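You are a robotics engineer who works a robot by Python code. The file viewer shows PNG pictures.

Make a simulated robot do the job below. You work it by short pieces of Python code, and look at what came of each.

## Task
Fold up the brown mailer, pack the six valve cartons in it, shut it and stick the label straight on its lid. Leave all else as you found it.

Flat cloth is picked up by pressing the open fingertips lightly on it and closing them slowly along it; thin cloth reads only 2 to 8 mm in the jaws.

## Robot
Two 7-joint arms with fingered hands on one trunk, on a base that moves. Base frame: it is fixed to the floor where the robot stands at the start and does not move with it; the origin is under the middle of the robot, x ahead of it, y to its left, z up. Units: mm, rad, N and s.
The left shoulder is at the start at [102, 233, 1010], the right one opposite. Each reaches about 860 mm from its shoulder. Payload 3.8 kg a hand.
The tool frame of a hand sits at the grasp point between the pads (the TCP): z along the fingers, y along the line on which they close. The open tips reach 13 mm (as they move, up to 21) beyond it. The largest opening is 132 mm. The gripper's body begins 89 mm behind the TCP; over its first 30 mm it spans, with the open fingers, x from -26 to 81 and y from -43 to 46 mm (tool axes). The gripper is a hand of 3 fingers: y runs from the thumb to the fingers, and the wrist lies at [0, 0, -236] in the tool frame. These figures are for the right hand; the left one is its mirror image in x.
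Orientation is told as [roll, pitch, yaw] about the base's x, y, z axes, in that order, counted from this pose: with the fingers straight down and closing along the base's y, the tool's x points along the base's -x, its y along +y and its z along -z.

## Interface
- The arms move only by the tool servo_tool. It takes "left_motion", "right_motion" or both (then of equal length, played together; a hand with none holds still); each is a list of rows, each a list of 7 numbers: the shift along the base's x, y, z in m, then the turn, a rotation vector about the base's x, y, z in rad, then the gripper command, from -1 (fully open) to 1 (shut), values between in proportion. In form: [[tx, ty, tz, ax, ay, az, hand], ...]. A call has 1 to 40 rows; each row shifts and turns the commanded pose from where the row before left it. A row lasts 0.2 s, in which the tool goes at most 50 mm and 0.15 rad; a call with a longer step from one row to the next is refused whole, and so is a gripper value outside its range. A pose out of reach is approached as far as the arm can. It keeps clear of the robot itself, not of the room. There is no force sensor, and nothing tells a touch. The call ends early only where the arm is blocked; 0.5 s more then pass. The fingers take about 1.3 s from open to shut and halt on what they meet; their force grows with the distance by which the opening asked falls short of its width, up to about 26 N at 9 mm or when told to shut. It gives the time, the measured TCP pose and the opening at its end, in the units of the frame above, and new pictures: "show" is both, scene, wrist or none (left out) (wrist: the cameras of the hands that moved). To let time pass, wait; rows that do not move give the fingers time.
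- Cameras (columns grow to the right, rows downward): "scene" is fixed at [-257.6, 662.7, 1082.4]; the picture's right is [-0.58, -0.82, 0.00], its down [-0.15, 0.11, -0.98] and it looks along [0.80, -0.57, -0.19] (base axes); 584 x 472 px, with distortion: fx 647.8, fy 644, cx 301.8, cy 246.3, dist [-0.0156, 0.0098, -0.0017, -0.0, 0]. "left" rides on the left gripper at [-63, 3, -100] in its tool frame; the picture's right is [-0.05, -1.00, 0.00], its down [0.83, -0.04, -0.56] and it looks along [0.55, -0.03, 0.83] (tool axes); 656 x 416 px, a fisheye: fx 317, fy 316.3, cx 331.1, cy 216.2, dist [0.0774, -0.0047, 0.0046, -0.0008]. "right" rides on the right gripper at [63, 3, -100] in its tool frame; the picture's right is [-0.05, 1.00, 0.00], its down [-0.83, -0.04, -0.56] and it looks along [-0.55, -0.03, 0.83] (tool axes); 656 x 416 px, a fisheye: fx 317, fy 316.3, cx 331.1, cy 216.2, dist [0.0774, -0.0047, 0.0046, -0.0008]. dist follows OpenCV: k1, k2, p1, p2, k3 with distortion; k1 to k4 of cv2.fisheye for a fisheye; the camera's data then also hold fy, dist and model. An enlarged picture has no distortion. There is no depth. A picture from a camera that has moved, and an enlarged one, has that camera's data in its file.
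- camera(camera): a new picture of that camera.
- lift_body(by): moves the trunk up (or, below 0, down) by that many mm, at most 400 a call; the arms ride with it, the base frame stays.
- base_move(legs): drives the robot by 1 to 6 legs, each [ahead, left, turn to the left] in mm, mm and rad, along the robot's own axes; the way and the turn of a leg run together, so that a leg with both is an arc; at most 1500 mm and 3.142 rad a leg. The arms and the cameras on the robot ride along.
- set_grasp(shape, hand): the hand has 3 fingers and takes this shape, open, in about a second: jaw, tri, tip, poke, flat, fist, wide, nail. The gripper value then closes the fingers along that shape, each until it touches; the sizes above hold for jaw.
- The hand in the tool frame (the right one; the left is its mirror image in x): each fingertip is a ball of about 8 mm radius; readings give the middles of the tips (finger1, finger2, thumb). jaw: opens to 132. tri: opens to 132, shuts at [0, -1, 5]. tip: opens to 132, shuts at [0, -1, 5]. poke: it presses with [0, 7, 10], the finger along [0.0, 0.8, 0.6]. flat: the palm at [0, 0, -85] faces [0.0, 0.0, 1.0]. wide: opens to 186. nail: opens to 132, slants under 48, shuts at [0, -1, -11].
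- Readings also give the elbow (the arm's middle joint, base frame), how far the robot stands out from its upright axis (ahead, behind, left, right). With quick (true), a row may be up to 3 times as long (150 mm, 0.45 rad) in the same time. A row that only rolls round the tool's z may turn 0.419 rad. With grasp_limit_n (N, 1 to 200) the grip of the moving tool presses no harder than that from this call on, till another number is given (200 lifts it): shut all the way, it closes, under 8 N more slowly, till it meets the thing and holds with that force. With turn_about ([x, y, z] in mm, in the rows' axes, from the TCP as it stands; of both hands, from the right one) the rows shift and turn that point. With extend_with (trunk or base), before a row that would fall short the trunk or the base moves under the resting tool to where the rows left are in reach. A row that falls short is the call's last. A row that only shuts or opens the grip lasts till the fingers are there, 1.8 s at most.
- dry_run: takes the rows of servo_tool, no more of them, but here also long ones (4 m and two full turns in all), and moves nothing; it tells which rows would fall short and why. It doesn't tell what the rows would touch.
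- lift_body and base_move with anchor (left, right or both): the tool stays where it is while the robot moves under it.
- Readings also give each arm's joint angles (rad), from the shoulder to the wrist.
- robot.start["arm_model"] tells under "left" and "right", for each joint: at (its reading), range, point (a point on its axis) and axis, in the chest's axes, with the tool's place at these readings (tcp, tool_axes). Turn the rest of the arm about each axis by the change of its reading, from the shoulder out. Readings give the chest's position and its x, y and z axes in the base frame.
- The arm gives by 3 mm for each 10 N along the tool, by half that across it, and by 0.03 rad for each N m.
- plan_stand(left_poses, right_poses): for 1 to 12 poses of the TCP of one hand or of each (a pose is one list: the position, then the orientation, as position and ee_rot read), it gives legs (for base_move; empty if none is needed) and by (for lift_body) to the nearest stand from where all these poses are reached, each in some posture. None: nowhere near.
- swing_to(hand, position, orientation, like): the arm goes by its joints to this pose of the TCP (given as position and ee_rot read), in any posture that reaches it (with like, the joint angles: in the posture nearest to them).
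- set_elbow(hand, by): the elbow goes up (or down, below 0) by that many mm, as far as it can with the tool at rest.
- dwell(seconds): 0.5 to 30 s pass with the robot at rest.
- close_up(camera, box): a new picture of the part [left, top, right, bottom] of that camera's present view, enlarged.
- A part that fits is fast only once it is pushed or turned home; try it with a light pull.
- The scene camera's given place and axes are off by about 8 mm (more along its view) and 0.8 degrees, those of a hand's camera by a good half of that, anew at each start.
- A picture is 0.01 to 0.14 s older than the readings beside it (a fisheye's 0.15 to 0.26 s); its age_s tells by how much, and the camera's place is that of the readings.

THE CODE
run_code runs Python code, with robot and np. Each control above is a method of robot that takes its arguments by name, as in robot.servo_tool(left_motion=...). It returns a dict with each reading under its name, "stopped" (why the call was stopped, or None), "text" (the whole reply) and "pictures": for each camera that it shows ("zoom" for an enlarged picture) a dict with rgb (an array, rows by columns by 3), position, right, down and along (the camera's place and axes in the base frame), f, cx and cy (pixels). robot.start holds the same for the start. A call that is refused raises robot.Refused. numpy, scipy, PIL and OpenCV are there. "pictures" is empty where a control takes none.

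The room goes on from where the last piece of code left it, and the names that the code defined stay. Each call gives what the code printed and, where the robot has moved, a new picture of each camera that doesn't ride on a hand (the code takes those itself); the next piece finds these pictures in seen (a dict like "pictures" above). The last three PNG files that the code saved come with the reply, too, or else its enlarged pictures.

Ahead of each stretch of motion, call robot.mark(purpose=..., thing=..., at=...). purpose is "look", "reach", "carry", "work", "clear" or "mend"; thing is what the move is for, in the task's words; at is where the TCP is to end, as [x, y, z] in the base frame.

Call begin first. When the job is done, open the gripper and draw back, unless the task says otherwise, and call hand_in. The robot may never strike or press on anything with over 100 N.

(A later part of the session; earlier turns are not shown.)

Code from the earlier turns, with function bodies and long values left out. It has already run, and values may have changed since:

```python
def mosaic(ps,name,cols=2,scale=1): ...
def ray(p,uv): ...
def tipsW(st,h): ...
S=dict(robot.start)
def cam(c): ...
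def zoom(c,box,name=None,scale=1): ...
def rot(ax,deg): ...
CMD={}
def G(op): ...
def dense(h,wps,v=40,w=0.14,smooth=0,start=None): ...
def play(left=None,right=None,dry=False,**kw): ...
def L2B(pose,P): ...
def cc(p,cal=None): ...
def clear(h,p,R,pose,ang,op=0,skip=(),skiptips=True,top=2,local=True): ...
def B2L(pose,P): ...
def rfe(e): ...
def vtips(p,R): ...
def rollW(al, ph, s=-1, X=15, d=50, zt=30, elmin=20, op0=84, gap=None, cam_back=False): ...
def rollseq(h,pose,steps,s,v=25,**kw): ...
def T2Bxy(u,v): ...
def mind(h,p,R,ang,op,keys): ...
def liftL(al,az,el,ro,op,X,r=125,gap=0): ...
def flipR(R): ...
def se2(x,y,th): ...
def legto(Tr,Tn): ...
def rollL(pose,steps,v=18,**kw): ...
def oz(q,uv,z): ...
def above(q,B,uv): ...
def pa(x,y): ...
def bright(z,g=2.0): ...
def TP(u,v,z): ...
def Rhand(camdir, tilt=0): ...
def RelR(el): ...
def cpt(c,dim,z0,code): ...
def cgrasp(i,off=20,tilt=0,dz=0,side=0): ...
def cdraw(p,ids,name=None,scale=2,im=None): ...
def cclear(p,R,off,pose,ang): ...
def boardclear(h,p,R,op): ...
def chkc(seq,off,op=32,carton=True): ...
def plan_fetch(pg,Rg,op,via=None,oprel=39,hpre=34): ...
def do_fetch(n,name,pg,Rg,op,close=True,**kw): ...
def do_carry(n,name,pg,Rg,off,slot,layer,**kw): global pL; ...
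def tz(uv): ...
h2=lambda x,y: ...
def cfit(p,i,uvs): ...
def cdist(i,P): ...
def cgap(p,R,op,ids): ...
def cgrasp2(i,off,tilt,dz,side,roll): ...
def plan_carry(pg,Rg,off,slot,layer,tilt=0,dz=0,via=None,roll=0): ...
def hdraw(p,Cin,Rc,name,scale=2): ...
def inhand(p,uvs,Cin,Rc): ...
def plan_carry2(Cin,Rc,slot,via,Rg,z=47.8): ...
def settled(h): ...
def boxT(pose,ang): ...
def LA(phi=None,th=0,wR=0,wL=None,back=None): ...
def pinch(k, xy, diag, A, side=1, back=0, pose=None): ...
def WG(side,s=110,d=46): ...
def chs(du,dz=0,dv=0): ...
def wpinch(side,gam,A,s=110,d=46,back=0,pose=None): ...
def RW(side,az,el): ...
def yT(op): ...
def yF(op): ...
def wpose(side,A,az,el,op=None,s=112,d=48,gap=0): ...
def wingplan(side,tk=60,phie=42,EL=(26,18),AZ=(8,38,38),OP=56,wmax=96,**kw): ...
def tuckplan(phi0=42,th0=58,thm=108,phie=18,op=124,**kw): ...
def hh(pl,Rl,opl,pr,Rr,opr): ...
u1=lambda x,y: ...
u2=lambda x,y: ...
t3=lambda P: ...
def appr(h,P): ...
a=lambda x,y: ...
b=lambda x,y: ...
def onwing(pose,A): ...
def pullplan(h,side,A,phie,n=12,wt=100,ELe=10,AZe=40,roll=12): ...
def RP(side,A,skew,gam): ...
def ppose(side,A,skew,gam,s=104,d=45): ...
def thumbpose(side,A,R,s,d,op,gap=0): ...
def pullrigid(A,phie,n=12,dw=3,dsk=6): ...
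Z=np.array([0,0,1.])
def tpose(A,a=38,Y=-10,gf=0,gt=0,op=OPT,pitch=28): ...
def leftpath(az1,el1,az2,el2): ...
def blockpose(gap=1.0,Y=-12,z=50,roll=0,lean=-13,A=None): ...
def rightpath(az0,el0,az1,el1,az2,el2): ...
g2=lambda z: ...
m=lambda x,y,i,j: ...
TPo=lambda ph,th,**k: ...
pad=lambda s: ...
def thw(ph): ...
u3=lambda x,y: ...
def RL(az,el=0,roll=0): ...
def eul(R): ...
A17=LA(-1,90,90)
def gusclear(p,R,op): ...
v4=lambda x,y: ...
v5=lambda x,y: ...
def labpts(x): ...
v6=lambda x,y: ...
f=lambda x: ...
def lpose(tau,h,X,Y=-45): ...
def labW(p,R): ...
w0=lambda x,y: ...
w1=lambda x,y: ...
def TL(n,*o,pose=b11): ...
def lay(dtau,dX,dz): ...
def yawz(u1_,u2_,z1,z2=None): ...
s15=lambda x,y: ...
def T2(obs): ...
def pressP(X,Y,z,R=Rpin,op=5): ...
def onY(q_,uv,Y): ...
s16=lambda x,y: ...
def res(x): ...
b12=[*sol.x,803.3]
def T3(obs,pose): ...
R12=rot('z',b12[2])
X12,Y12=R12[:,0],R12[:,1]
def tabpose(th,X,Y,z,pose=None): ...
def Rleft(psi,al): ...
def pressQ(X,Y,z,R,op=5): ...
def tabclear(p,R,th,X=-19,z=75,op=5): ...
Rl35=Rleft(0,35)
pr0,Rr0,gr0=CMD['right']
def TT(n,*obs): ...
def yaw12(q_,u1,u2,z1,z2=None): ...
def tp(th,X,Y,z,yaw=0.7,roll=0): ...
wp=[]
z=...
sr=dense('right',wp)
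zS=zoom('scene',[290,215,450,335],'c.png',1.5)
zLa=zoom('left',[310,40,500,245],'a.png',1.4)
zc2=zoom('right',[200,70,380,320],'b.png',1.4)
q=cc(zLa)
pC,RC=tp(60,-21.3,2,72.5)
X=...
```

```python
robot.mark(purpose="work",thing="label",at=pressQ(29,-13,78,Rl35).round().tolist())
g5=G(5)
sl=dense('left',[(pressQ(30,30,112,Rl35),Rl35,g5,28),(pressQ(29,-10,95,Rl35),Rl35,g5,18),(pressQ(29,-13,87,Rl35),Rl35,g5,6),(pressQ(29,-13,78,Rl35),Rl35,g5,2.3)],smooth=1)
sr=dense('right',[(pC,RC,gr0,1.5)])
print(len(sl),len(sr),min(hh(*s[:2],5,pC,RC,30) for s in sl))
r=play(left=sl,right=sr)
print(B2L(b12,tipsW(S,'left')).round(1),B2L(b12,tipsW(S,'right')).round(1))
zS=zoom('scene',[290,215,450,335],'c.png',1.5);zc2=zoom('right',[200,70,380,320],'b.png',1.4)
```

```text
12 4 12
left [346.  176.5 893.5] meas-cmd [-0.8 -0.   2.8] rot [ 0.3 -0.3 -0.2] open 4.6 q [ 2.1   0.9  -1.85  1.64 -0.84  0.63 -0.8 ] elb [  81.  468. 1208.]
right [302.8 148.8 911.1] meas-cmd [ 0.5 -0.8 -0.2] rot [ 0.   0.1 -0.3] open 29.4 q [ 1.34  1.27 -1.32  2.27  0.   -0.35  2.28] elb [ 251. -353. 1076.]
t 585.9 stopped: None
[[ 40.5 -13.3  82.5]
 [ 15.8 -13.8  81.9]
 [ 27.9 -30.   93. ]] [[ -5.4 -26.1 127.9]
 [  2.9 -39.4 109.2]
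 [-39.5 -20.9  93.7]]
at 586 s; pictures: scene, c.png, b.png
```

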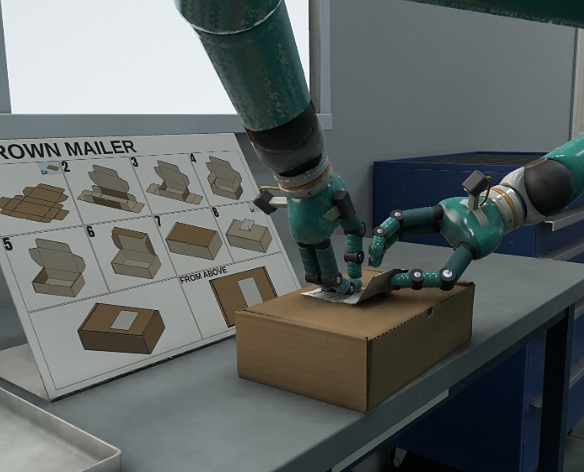

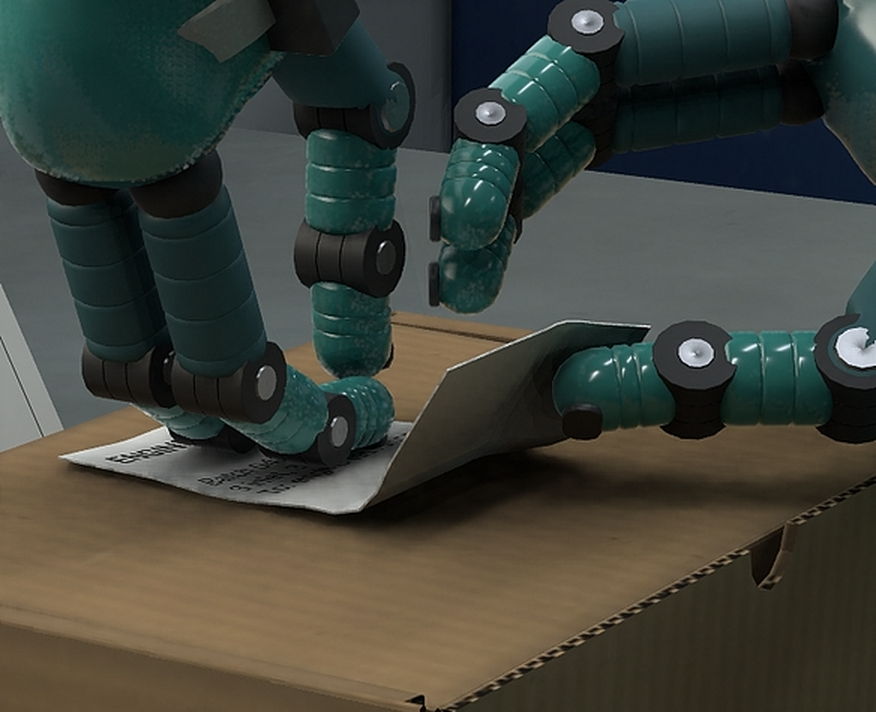

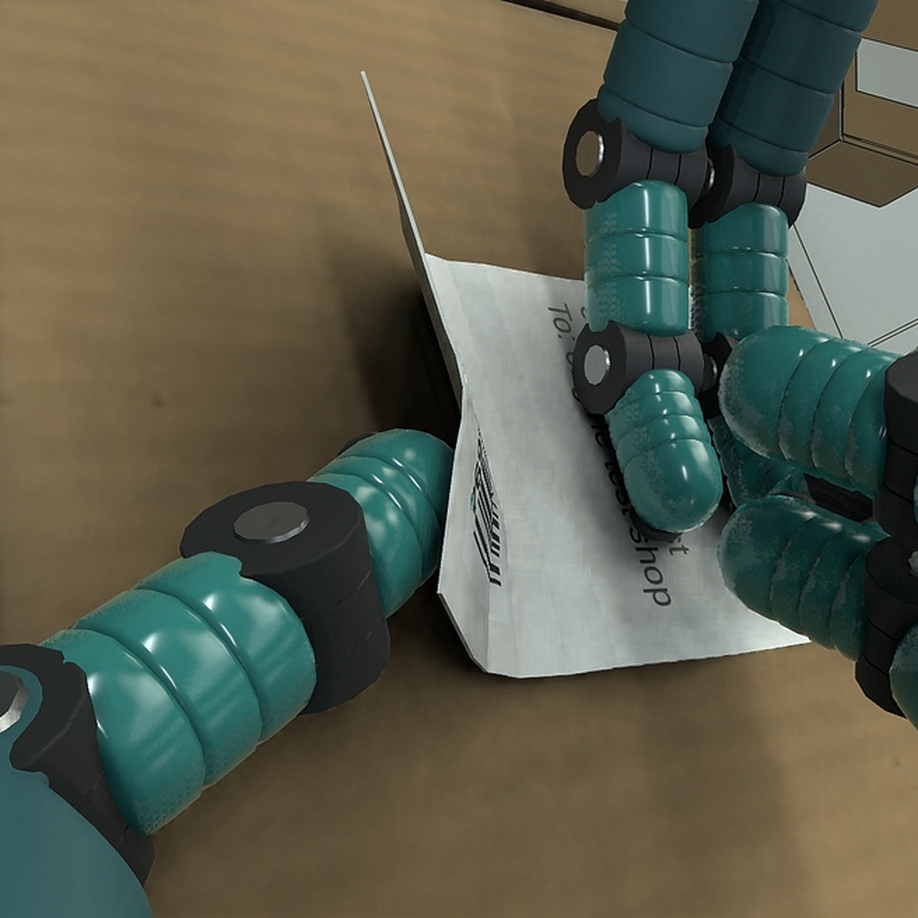

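```python
robot.mark(purpose="work",thing="label",at=pressQ(14,16,76,Rl35).round().tolist())
a=pressQ(29,-13,75,Rl35)
sl=dense('left',[(a,Rl35,g5,1.5),(a,Rl35,g5),(a,Rl35,g5)])
r=play(left=sl);print(B2L(b12,tipsW(S,'left')).round(1))
z1=zoom('scene',[290,215,450,335],'a.png',1.5)
sl=dense('left',[(pressQ(29,-13,86,Rl35),Rl35,g5,6),(pressQ(22,0,89,Rl35),Rl35,g5,16),(pressQ(14,17,86,Rl35),Rl35,g5,12)])
r=play(left=sl);print(B2L(b12,tipsW(S,'left')).round(1))
zS=zoom('scene',[290,215,450,335],'c.png',1.5);zc2=zoom('right',[200,70,380,320],'b.png',1.4)
```

```text
left [346.1 176.3 893.6] meas-cmd [-0.7 -0.2  5.9] rot [ 0.2 -0.4 -0.1] open 3.8 q [ 2.1   0.9  -1.85  1.64 -0.84  0.63 -0.8 ] elb [  83.  469. 1207.]
t 587.2 stopped: None
[[ 40.6 -13.5  82.6]
 [ 16.7 -15.4  81.1]
 [ 27.9 -30.2  93.1]]
left [321.8 199.3 900.2] meas-cmd [-1.  -0.8  1.5] rot [-0.2 -0.1 -0.2] open 3.8 q [ 2.11  1.   -1.87  1.74 -0.84  0.62 -0.82] elb [  61.  491. 1217.]
t 588.8 stopped: None
[[24.9 16.6 85.5]
 [ 0.3 16.7 85.5]
 [12.4 -0.6 99.8]]
at 589 s; pictures: scene, a.png, c.png, b.png
```

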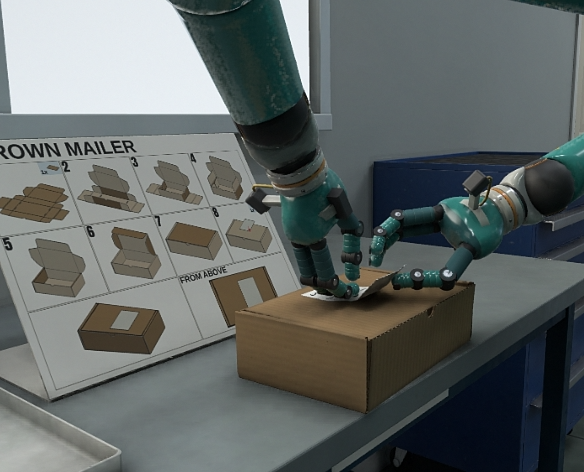

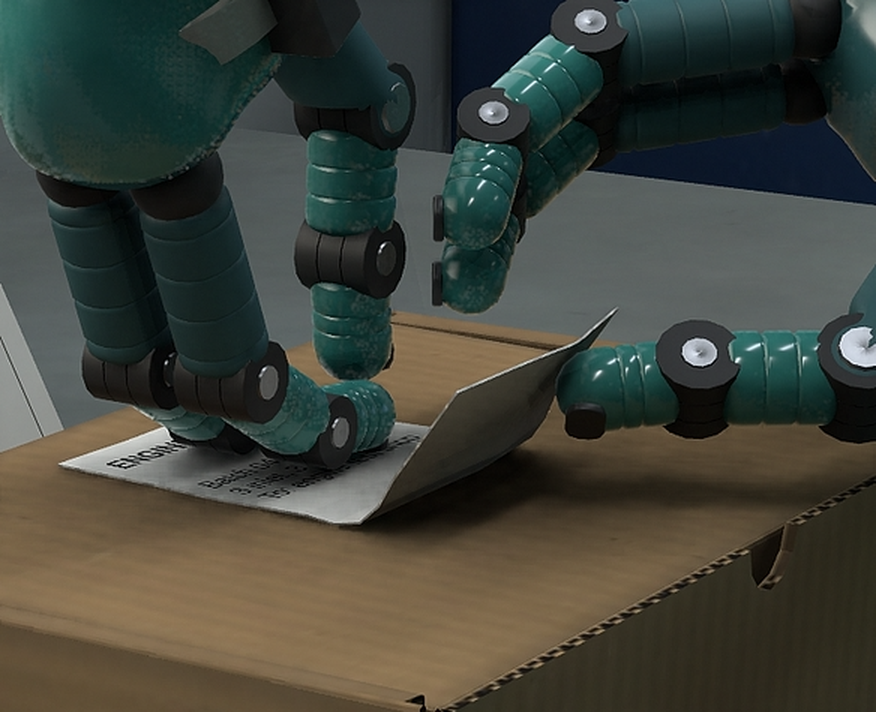

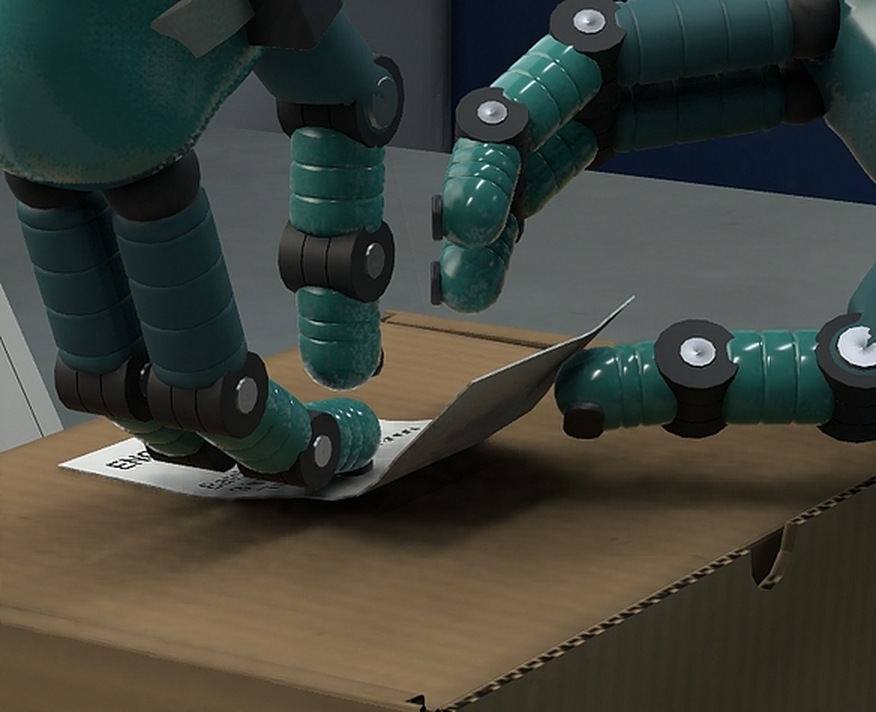

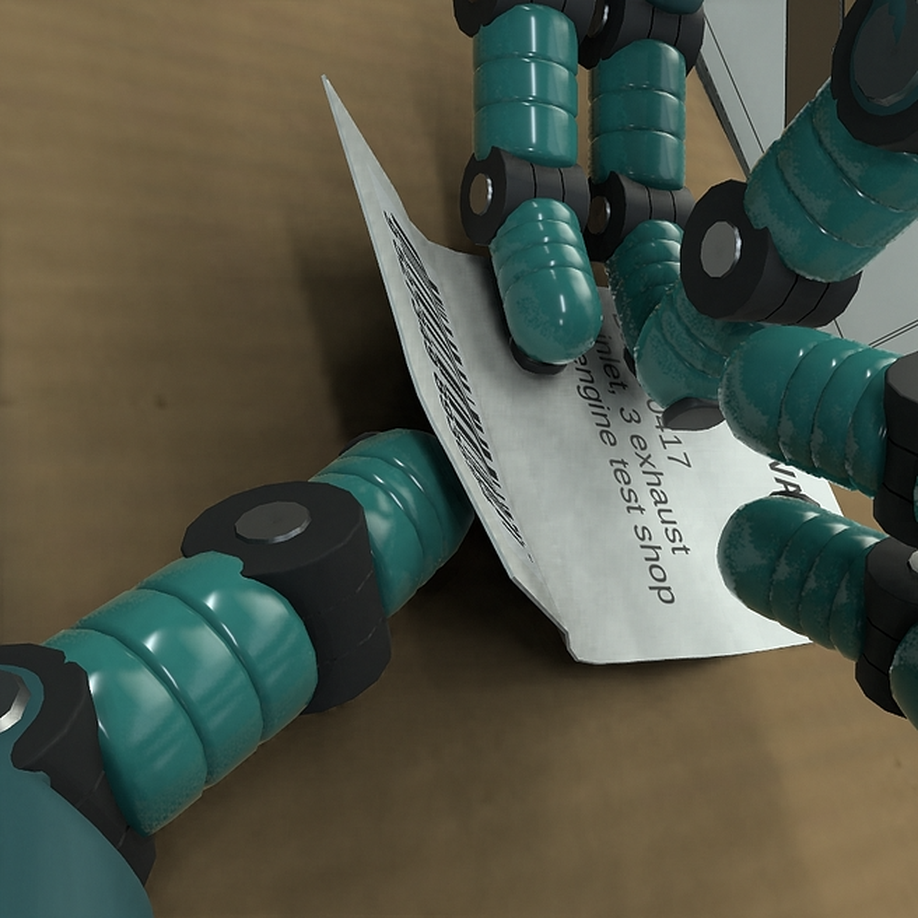

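```python
pL=cam('left');zLa=zoom('left',[170,60,480,400],'a.png',1.4)
qs=cc(zS)
def onY12(q_,uv,Y):
    o=B2L(b12,q_['position']);d=R12.T@ray(q_,np.array(uv,float))[0];return (o+d*(Y-o[1])/d[1]).round(1)
print('pressed');[print(onY12(cc(z1),s15(*uv),37)) for uv in [(57,464),(205,496),(335,524),(360,524),(457,391)]]
print('now');[print(onY12(qs,s15(*uv),37)) for uv in [(57,466),(205,495),(335,500),(358,497),(472,381)]]
TT('nearL',(zc2,w0(324,76)),(zS,s15(472,381)));TT('nearR',(zc2,w0(511,575)),(zS,s15(634,296)))
print(B2L(b12,tipsW(S,'right')).round(1),S['right_fingertips'],np.array(S['right_position'])-CMD['right'][0])
zT=zoom('scene',[345,255,425,315],'b.png',1.5);zc3=zoom('right',[250,150,330,280],'c.png',1.4)
```

```text
pressed
[63.8 37.  76.6]
[25.1 37.  75.2]
[-7.1 37.  74.1]
[-13.1  37.   75. ]
[-35.7  37.  106.1]
now
[63.9 37.  76.1]
[25.1 37.  75.4]
[-7.1 37.  79.2]
[-12.6  37.   80.7]
[-39.2  37.  108.6]
nearL [-38.9  35.6 107.8] [0.6, 0.6]
nearR [-35.6 -40.9 110.3] [0.7, 0.7]
[[ -5.  -26.3 127.8]
 [  3.3 -39.5 109.1]
 [-39.1 -21.   93.6]] [[12.5, 22.5, 4.8], [-11.8, 22.7, 5.1], [0.4, -24.5, 3.4]] [ 0.926 -0.809 -0.279]
at 589 s; pictures: a.png, b.png, c.png
```

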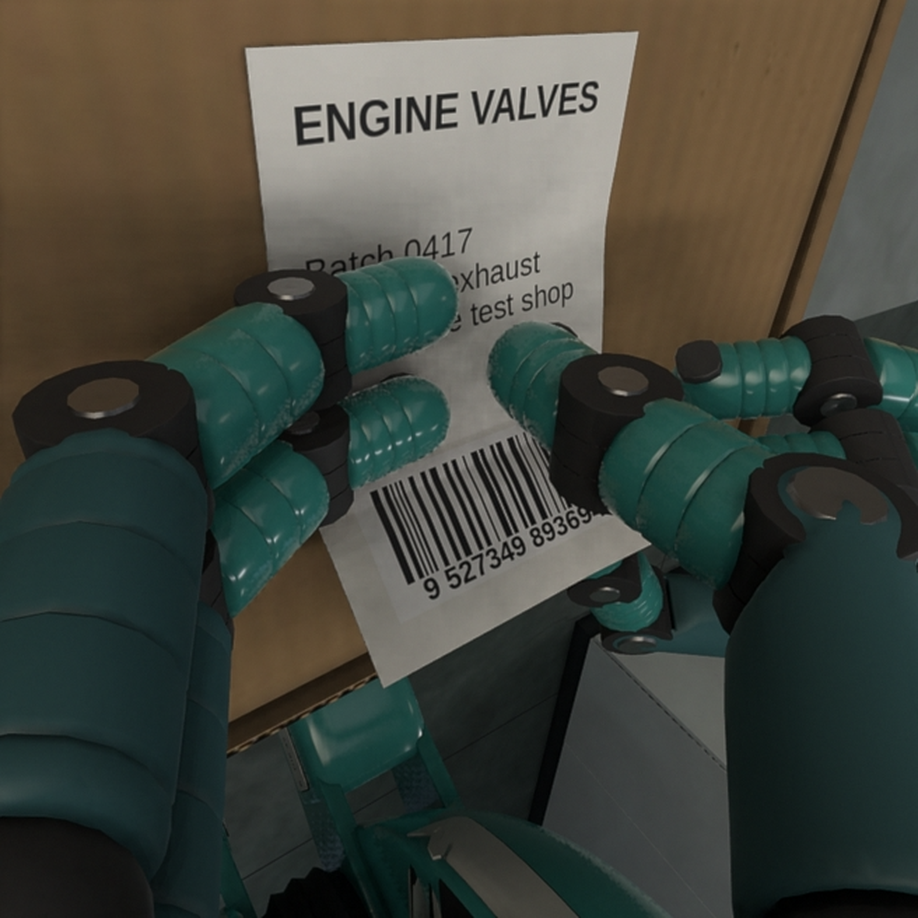

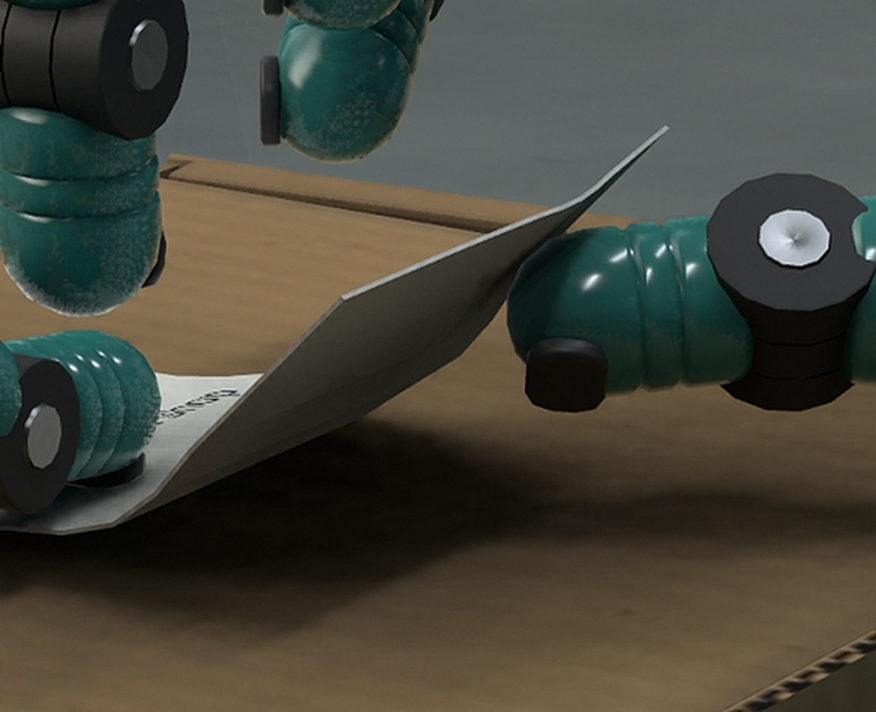

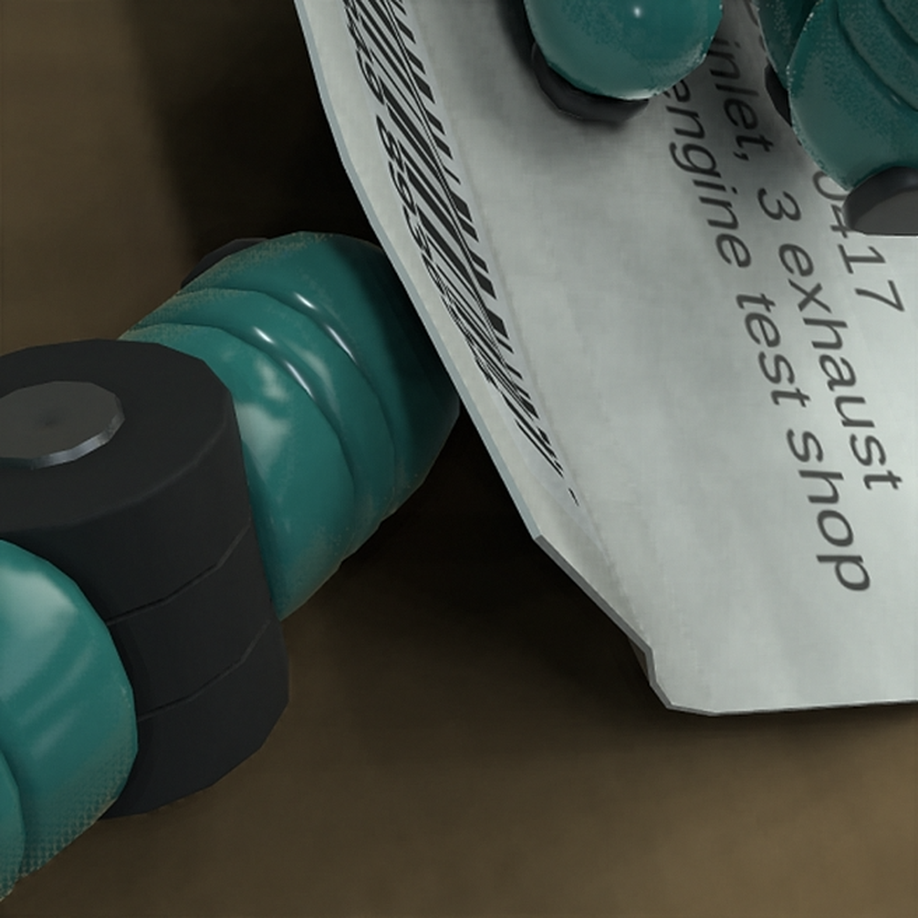

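```python
a=pressQ(15,15,74.5,Rl35)
robot.mark(purpose="work",thing="label",at=a.round().tolist())
r=play(left=dense('left',[(pressQ(15,15,82,Rl35),Rl35,g5,4),(a,Rl35,g5,2.5),(a,Rl35,g5)]))
print(B2L(b12,tipsW(S,'left')).round(1),S['right_fingertips'],np.array(S['right_position'])-CMD['right'][0])
z1=zoom('scene',[290,215,450,335],'a.png',1.5)
pD=pC-X12*5.5-Z*2.5
robot.mark(purpose="clear",thing="label",at=pD.round().tolist())
r=play(right=dense('right',[(pD,RC,gr0,2)]))
print(B2L(b12,tipsW(S,'left')).round(1),B2L(b12,tipsW(S,'right')).round(1),S['right_fingertips'],np.array(S['left_position'])-CMD['left'][0])
zS=zoom('scene',[290,215,450,335],'c.png',1.5);zc2=zoom('right',[200,70,380,320],'b.png',1.4)
```

```text
left [322.9 198.3 892.4] meas-cmd [-1.5 -0.2  5.2] rot [-0.  -0.2  0. ] open 4.4 q [ 2.1   0.99 -1.88  1.73 -0.85  0.61 -0.82] elb [  63.  490. 1210.]
t 590.4 stopped: None
[[25.3 13.5 81.8]
 [ 1.2 14.1 81.4]
 [13.2 -1.9 92. ]] [[12.5, 22.5, 4.8], [-11.8, 22.7, 5.1], [0.4, -24.5, 3.4]] [-0.074 -1.209 -0.879]
right [297.4 145.8 908.4] meas-cmd [ 0.3 -2.  -0.4] rot [ 0.1  0.1 -0.3] open 29.5 q [ 1.31  1.27 -1.31  2.28 -0.01 -0.36  2.28] elb [ 250. -356. 1077.]
t 591.7 stopped: None
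[[25.4 13.1 80.9]
 [ 1.4 13.6 79.4]
 [13.  -2.9 92.6]] [[-11.4 -27.2 125.2]
 [ -3.2 -40.5 106.5]
 [-45.6 -22.   91. ]] [[12.5, 22.5, 4.8], [-11.8, 22.7, 5.1], [0.4, -24.5, 3.4]] [-1.336 -1.184  5.763]
at 592 s; pictures: scene, a.png, c.png, b.png
```

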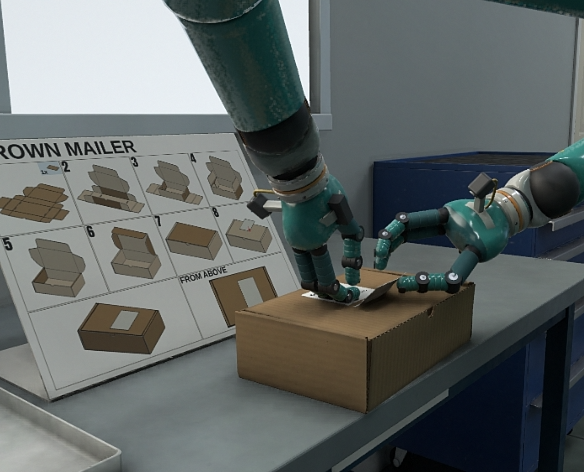

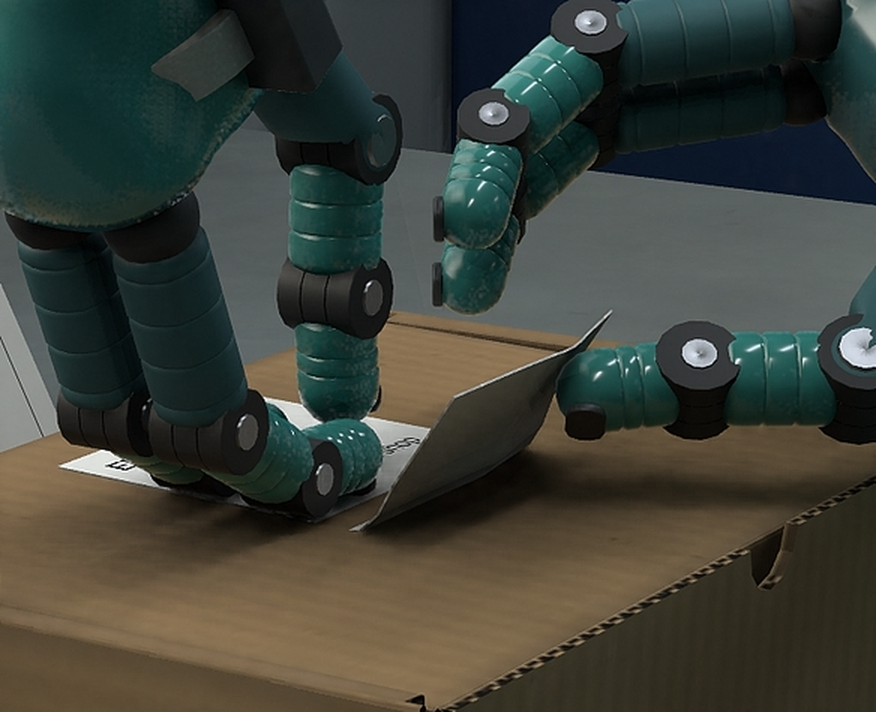

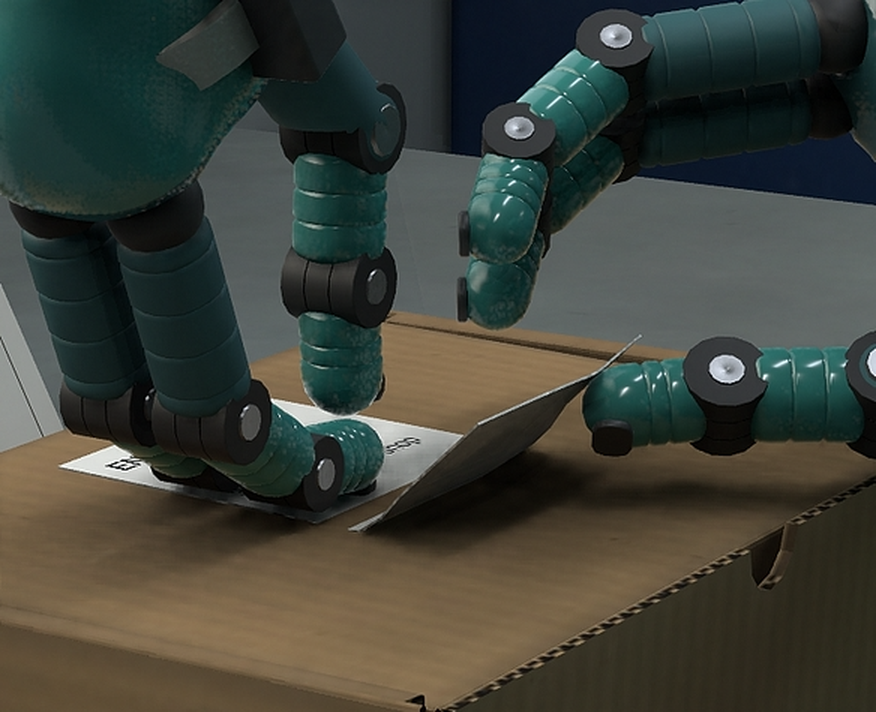

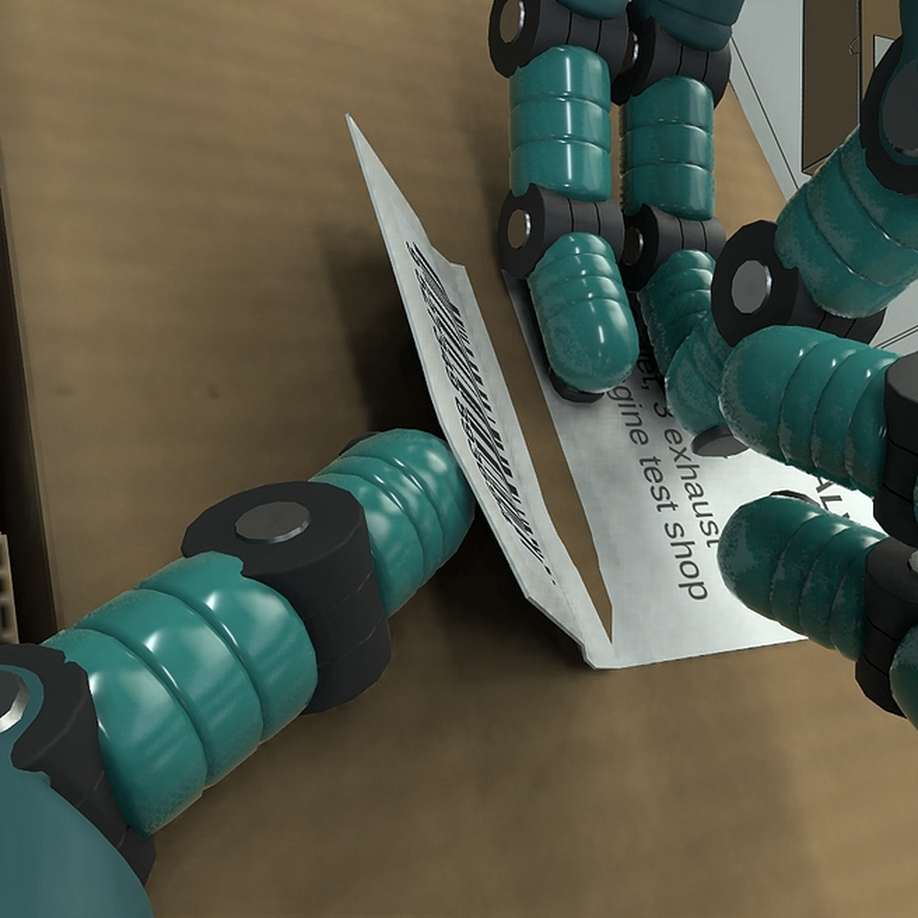

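```python
pE=pD-X12*14+Z*1
print(clear('right',pE,RC,b12,A17,op=30,local=False,skiptips=False,top=3))
robot.mark(purpose="clear",thing="label",at=pE.round().tolist())
r=play(right=dense('right',[(pE,RC,gr0,3)]))
print(B2L(b12,tipsW(S,'left')).round(1),B2L(b12,tipsW(S,'right')).round(1),S['right_fingertips'],np.array(S['left_position'])-CMD['left'][0])
zS=zoom('scene',[290,215,450,335],'c.png',1.5);zc2=zoom('right',[200,70,380,320],'b.png',1.4)
```

```text
[(9, 'front', 'dipT+'), (11, 'lid', 'tipT'), (12, 'tuck', 'dipT')]
right [284.6 141.6 909.4] meas-cmd [ 0.8 -1.7 -0.4] rot [ 0.1  0.1 -0.2] open 29.5 q [ 1.29  1.28 -1.3   2.33 -0.02 -0.39  2.28] elb [ 247. -359. 1071.]
t 593.3 stopped: None
[[24.7 11.5 81.4]
 [ 0.9 12.8 80.6]
 [12.5 -4.7 94.2]] [[-24.9 -27.  126.2]
 [-16.6 -40.2 107.5]
 [-59.  -21.9  92. ]] [[12.5, 22.5, 4.8], [-11.8, 22.7, 5.1], [0.4, -24.5, 3.4]] [-1.236 -3.084  7.363]
at 593 s; pictures: scene, c.png, b.png
```

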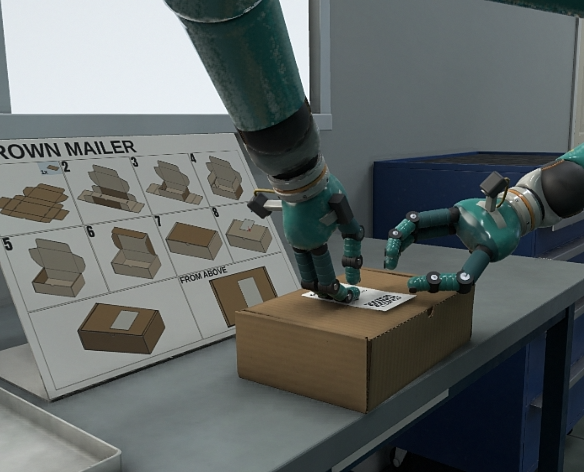

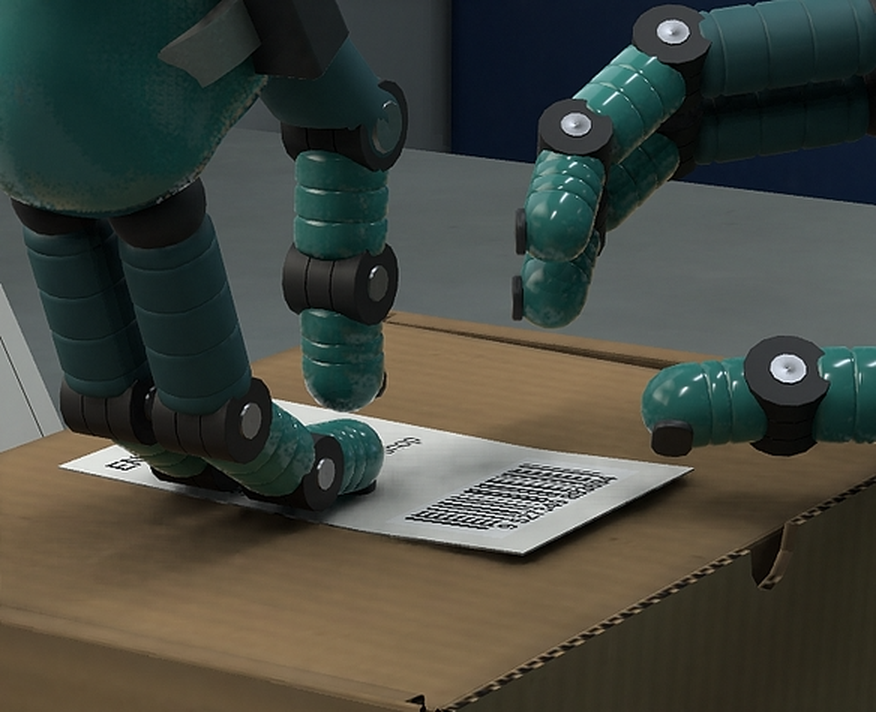

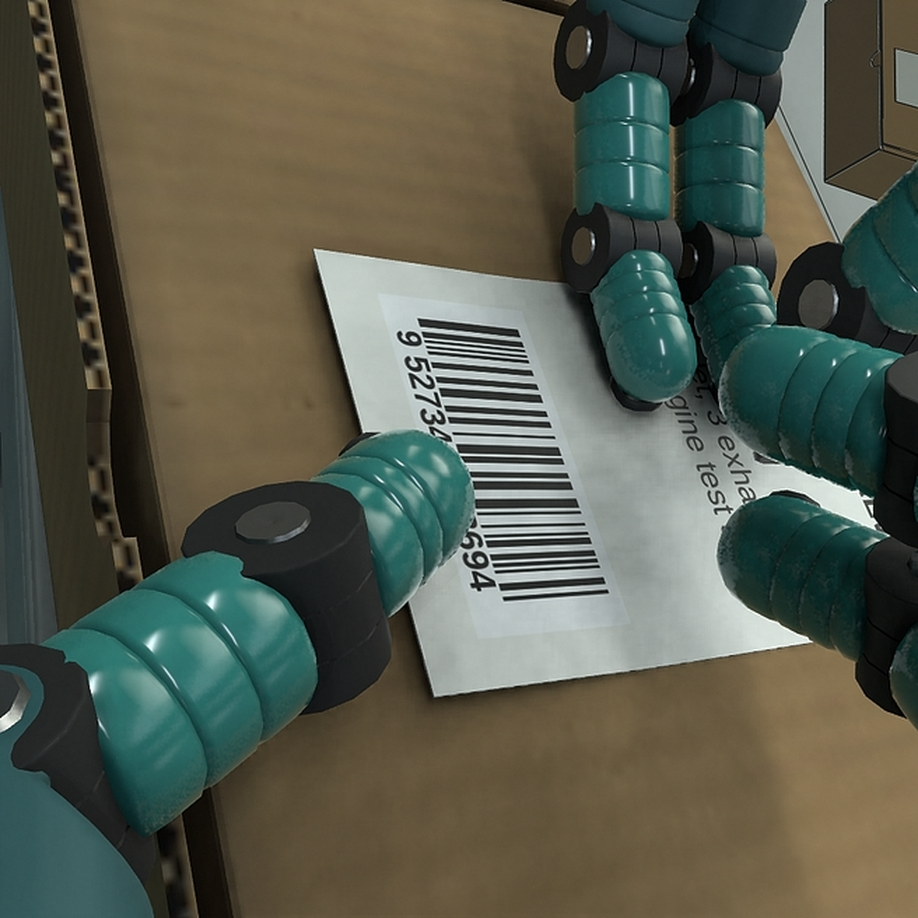

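```python
TT('nearL',(zc2,w0(314,249)),(zS,s15(524,554)));TT('nearR',(zc2,w0(435,697)),(zS,s15(695,469)))
Rl28=Rleft(0,28)
def lidz(X): return 74.2+0.022*X
def dab(X,Y,R=Rl28,d=6.5):
    z=lidz(X)+8.3
    return [(pressQ(X,Y,z+4,R),R,g5,14),(pressQ(X,Y,z-1,R),R,g5,5),(pressQ(X,Y,z-d,R),R,g5,3),(pressQ(X,Y,z-d,R),R,g5),(pressQ(X,Y,z-d,R),R,g5),(pressQ(X,Y,z+5,R),R,g5,6)]
wl=[(pressQ(15,15,88,Rl35),Rl35,g5,7)]+dab(31,17)+dab(31,-21)+dab(-20,-21)+dab(-20,17)
sl=dense('left',wl);print(len(sl))
RF=rot('z',-25)@RC;pF=np.array([300,-40,1010.])
sr=dense('right',[(pE-X12*8-Y12*15+Z*14,RC,gr0,15),(pE-X12*10-Y12*70+Z*50,rot('z',-8)@RC,G(60),30),(pF,RF,-1,35)],smooth=1)
n_=len(sr);print(n_,[hh(*sl[i][:2],5,*sr[i][:2],(1-sr[i][2])*66) for i in range(n_)],[clear('right',s[0],s[1],b12,A17,op=(1-s[2])*66,local=False,skiptips=False,top=1)[0][0] for s in sr])
play(left=sl,right=sr,dry=True)
```

```text
nearL [-52.3  37.6  74.4] [1.1, 1.1]
nearR [-52.  -39.7  74. ] [1.2, 1.2]
42
9 [37, 45, 59, 77, 100, 133, 160, 182, 203] [16, 24, 33, 42, 51, 59, 68, 80, 95]
42 rows; dry: right hand would fall short: row 6, 7, 8, 9 (row 6: joint 4 at its end (1 is at the shoulder); short by 10.0 mm and 0.035 rad; the last pose is in reach with the trunk moved by 50.0 mm; with extend_with the robot looks for a place from which the rows are in reach)
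left fingertips at the last pose, as now bent (base frame): [[299.0, 197.0, 891.0], [276.0, 191.0, 891.0], [293.0, 176.0, 902.0]]
right fingertips at the last pose, as now bent (base frame): [[318.0, -39.0, 1029.0], [324.0, -53.0, 1011.0], [285.0, -30.0, 995.0]]
at 593 s; pictures: scene
```

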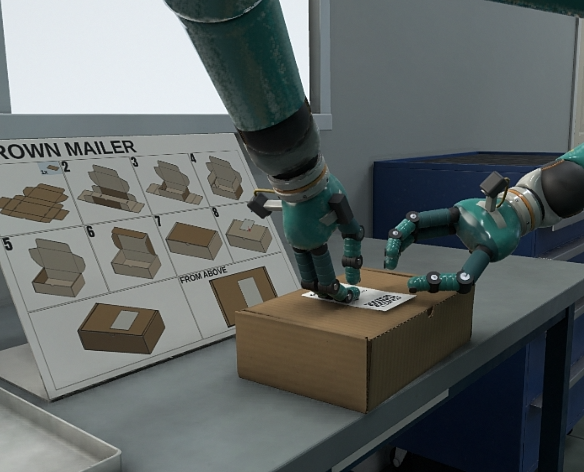

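```python
RF=RC;pF=np.array([345,0,1000.])
sr=dense('right',[(pE-X12*4-Y12*15+Z*14,RC,gr0,15),(pE-Y12*70+Z*45,RC,G(60),30),(pF,RF,-1,32)],smooth=1)
n_=len(sr);print(n_,[hh(*sl[i][:2],5,*sr[i][:2],(1-sr[i][2])*66) for i in range(n_)],[clear('right',s[0],s[1],b12,A17,op=(1-s[2])*66,local=False,skiptips=False,top=1)[0][0] for s in sr],boardclear('right',pF,RF,132))
print(min(hh(*s[:2],5,pF,RF,132) for s in sl))
play(left=sl,right=sr,dry=True)
```

```text
9 [35, 43, 54, 70, 88, 112, 139, 158, 175] [16, 24, 31, 39, 47, 53, 57, 65, 76] (217, 'tip2')
114
42 rows; dry: every row is in reach
left fingertips at the last pose, as now bent (base frame): [[299.0, 197.0, 891.0], [276.0, 191.0, 891.0], [293.0, 176.0, 902.0]]
right fingertips at the last pose, as now bent (base frame): [[360.0, 9.0, 1019.0], [372.0, -1.0, 1001.0], [326.0, 3.0, 985.0]]
at 593 s; pictures: scene
```

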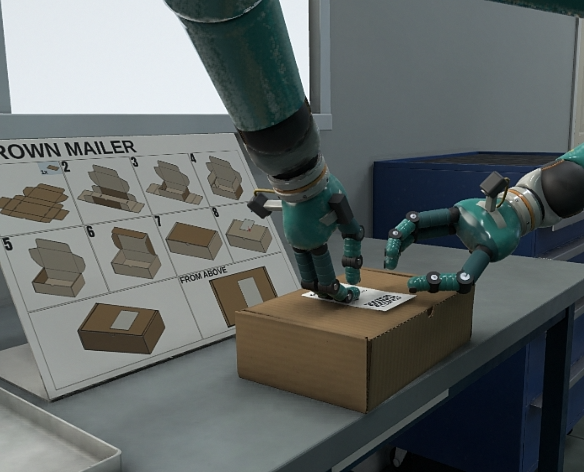

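```python
sl=dense('left',[(pressQ(15,15,88,Rl35),Rl35,g5,7)]+dab(31,17)+dab(31,-21))
robot.mark(purpose="work",thing="label",at=sl[-1][0].round().tolist())
r=play(left=sl,right=sr)
print(B2L(b12,tipsW(S,'left')).round(1))
zS=zoom('scene',[290,215,450,335],'c.png',1.5);pL=cam('left');pR=cam('right');mosaic([pL,pR],'a.png',1,1.0)
```

```text
left [349.9 167.3 900.5] meas-cmd [-1.7 -1.3  0.3] rot [ 0.1 -0.  -0.3] open 4.5 q [ 2.2   0.81 -1.92  1.59 -0.86  0.71 -0.7 ] elb [  98.  438. 1230.]
right [345.7  -2.  998.6] meas-cmd [ 0.7 -2.  -1.4] rot [ 0.1  0.1 -0.2] open 131.7 q [ 1.24  1.84 -1.14  2.27  0.14  0.21  2.33] elb [ 140. -448. 1194.]
t 598.0 stopped: None
[[ 41.7 -21.3  86.8]
 [ 17.  -21.1  87.4]
 [ 28.6 -40.2  98.6]]
at 598 s; pictures: scene, c.png, a.png
```

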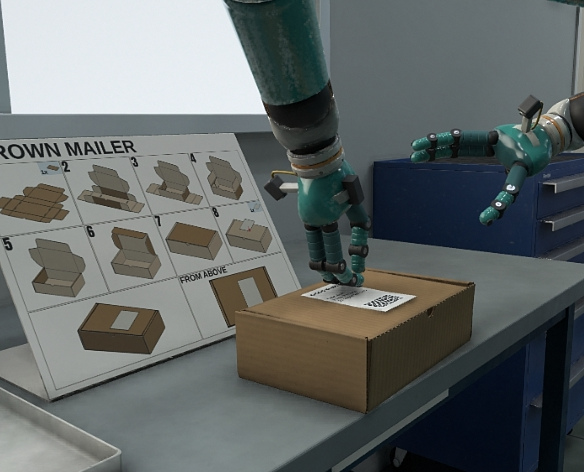

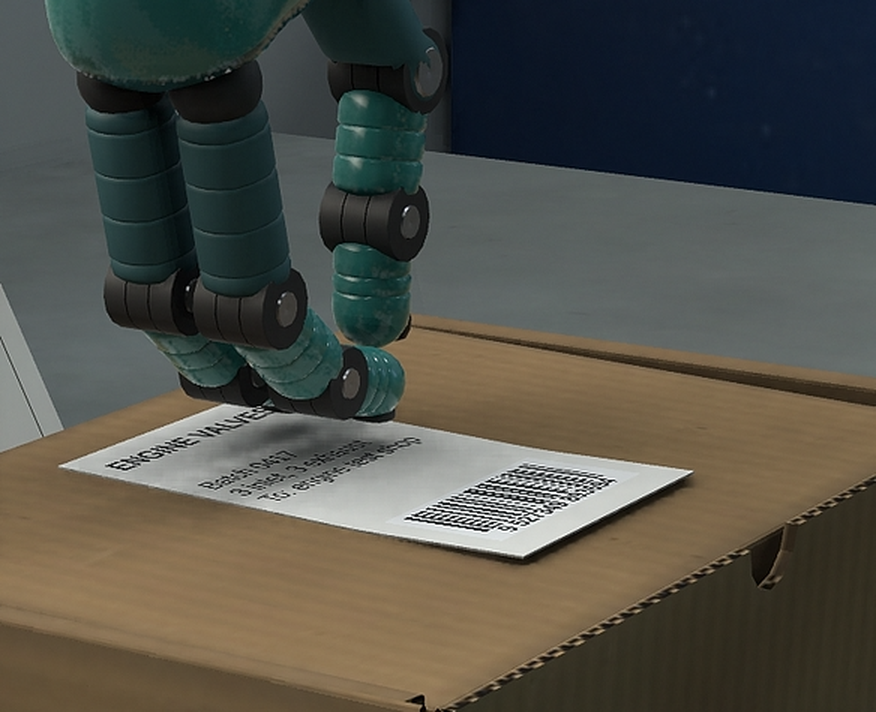

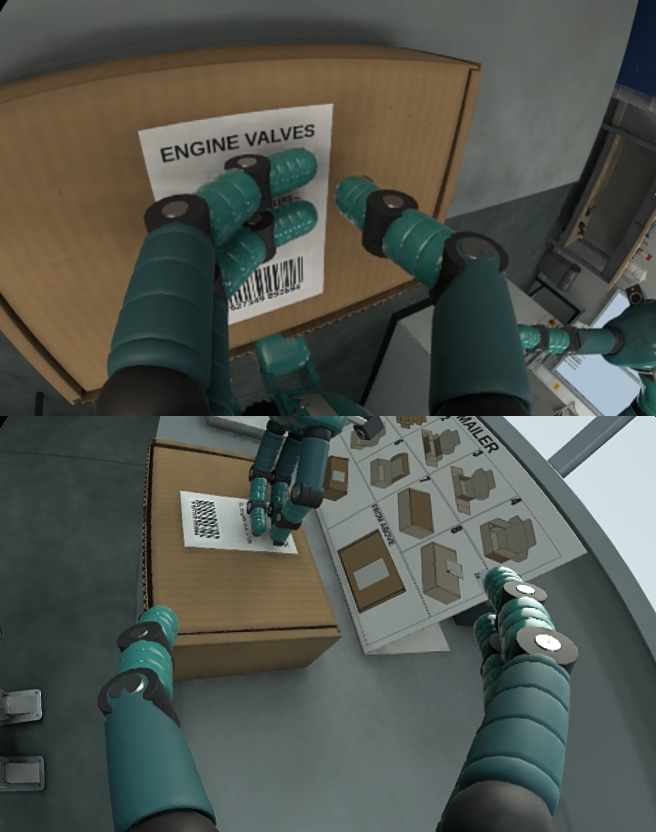

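```python
sl=dense('left',dab(-21,-21)+dab(-21,17))
robot.mark(purpose="work",thing="label",at=sl[-1][0].round().tolist())
r=play(left=sl)
print(B2L(b12,tipsW(S,'left')).round(1))
zS=zoom('scene',[290,245,440,335],'c.png',1.5);zc2=zoom('right',[150,40,330,170],'b.png',1.4)
```

```text
left [288.8 187.7 900.2] meas-cmd [-1.3  0.1  1.2] rot [ 0.1 -0.  -0.3] open 4.3 q [ 2.26  0.96 -2.    1.86 -0.95  0.59 -0.61] elb [  62.  471. 1257.]
t 602.6 stopped: None
[[-10.5  18.6  86. ]
 [-34.2  18.9  86.8]
 [-22.6  -1.1  98.3]]
at 603 s; pictures: scene, c.png, b.png
```

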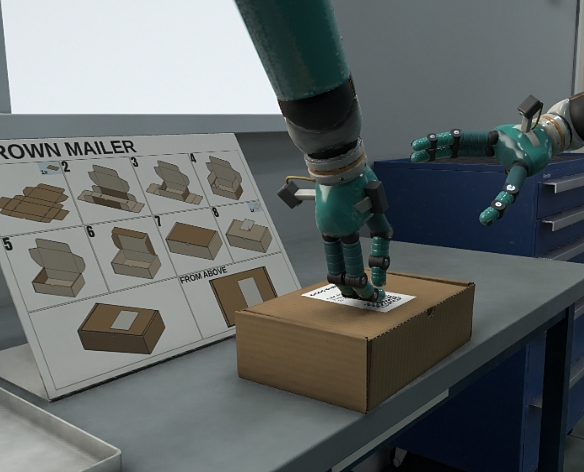

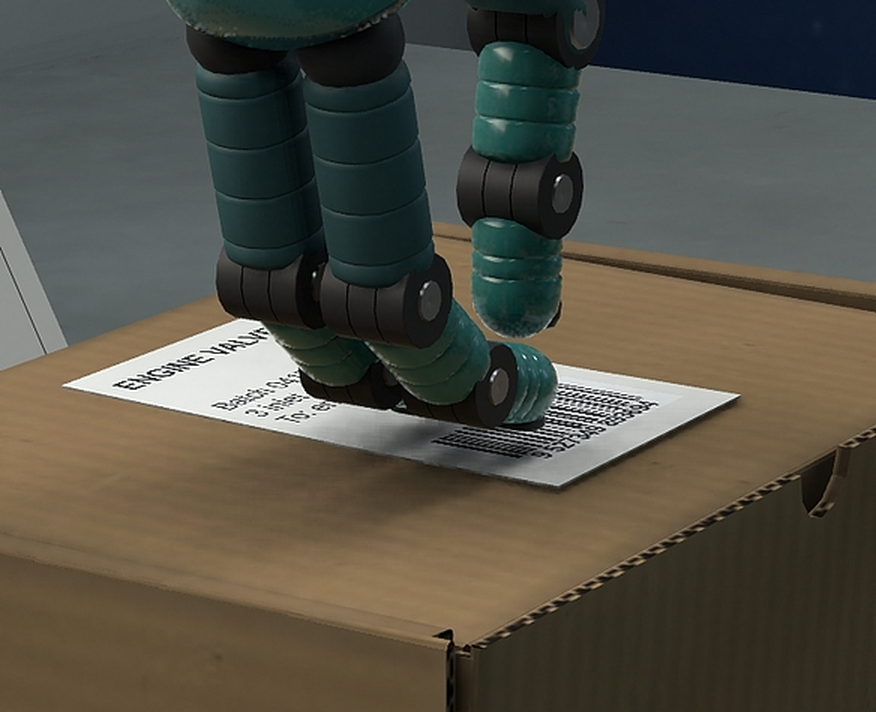

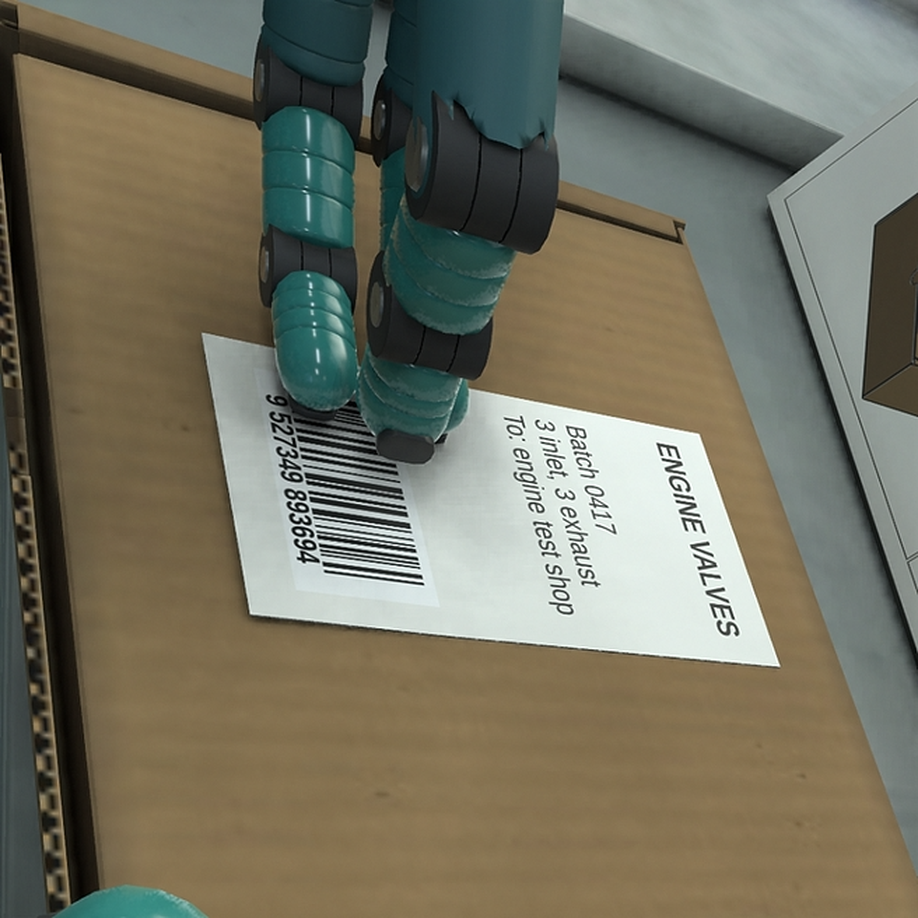

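```python
za=zoom('right',[175,110,245,150],'a.png',1.5);zb=zoom('scene',[370,285,425,320],'b.png',1.5);zd=zoom('right',[235,110,305,150],'c.png',1.5)
```

```text
at 603 s; pictures: a.png, b.png, c.png
```

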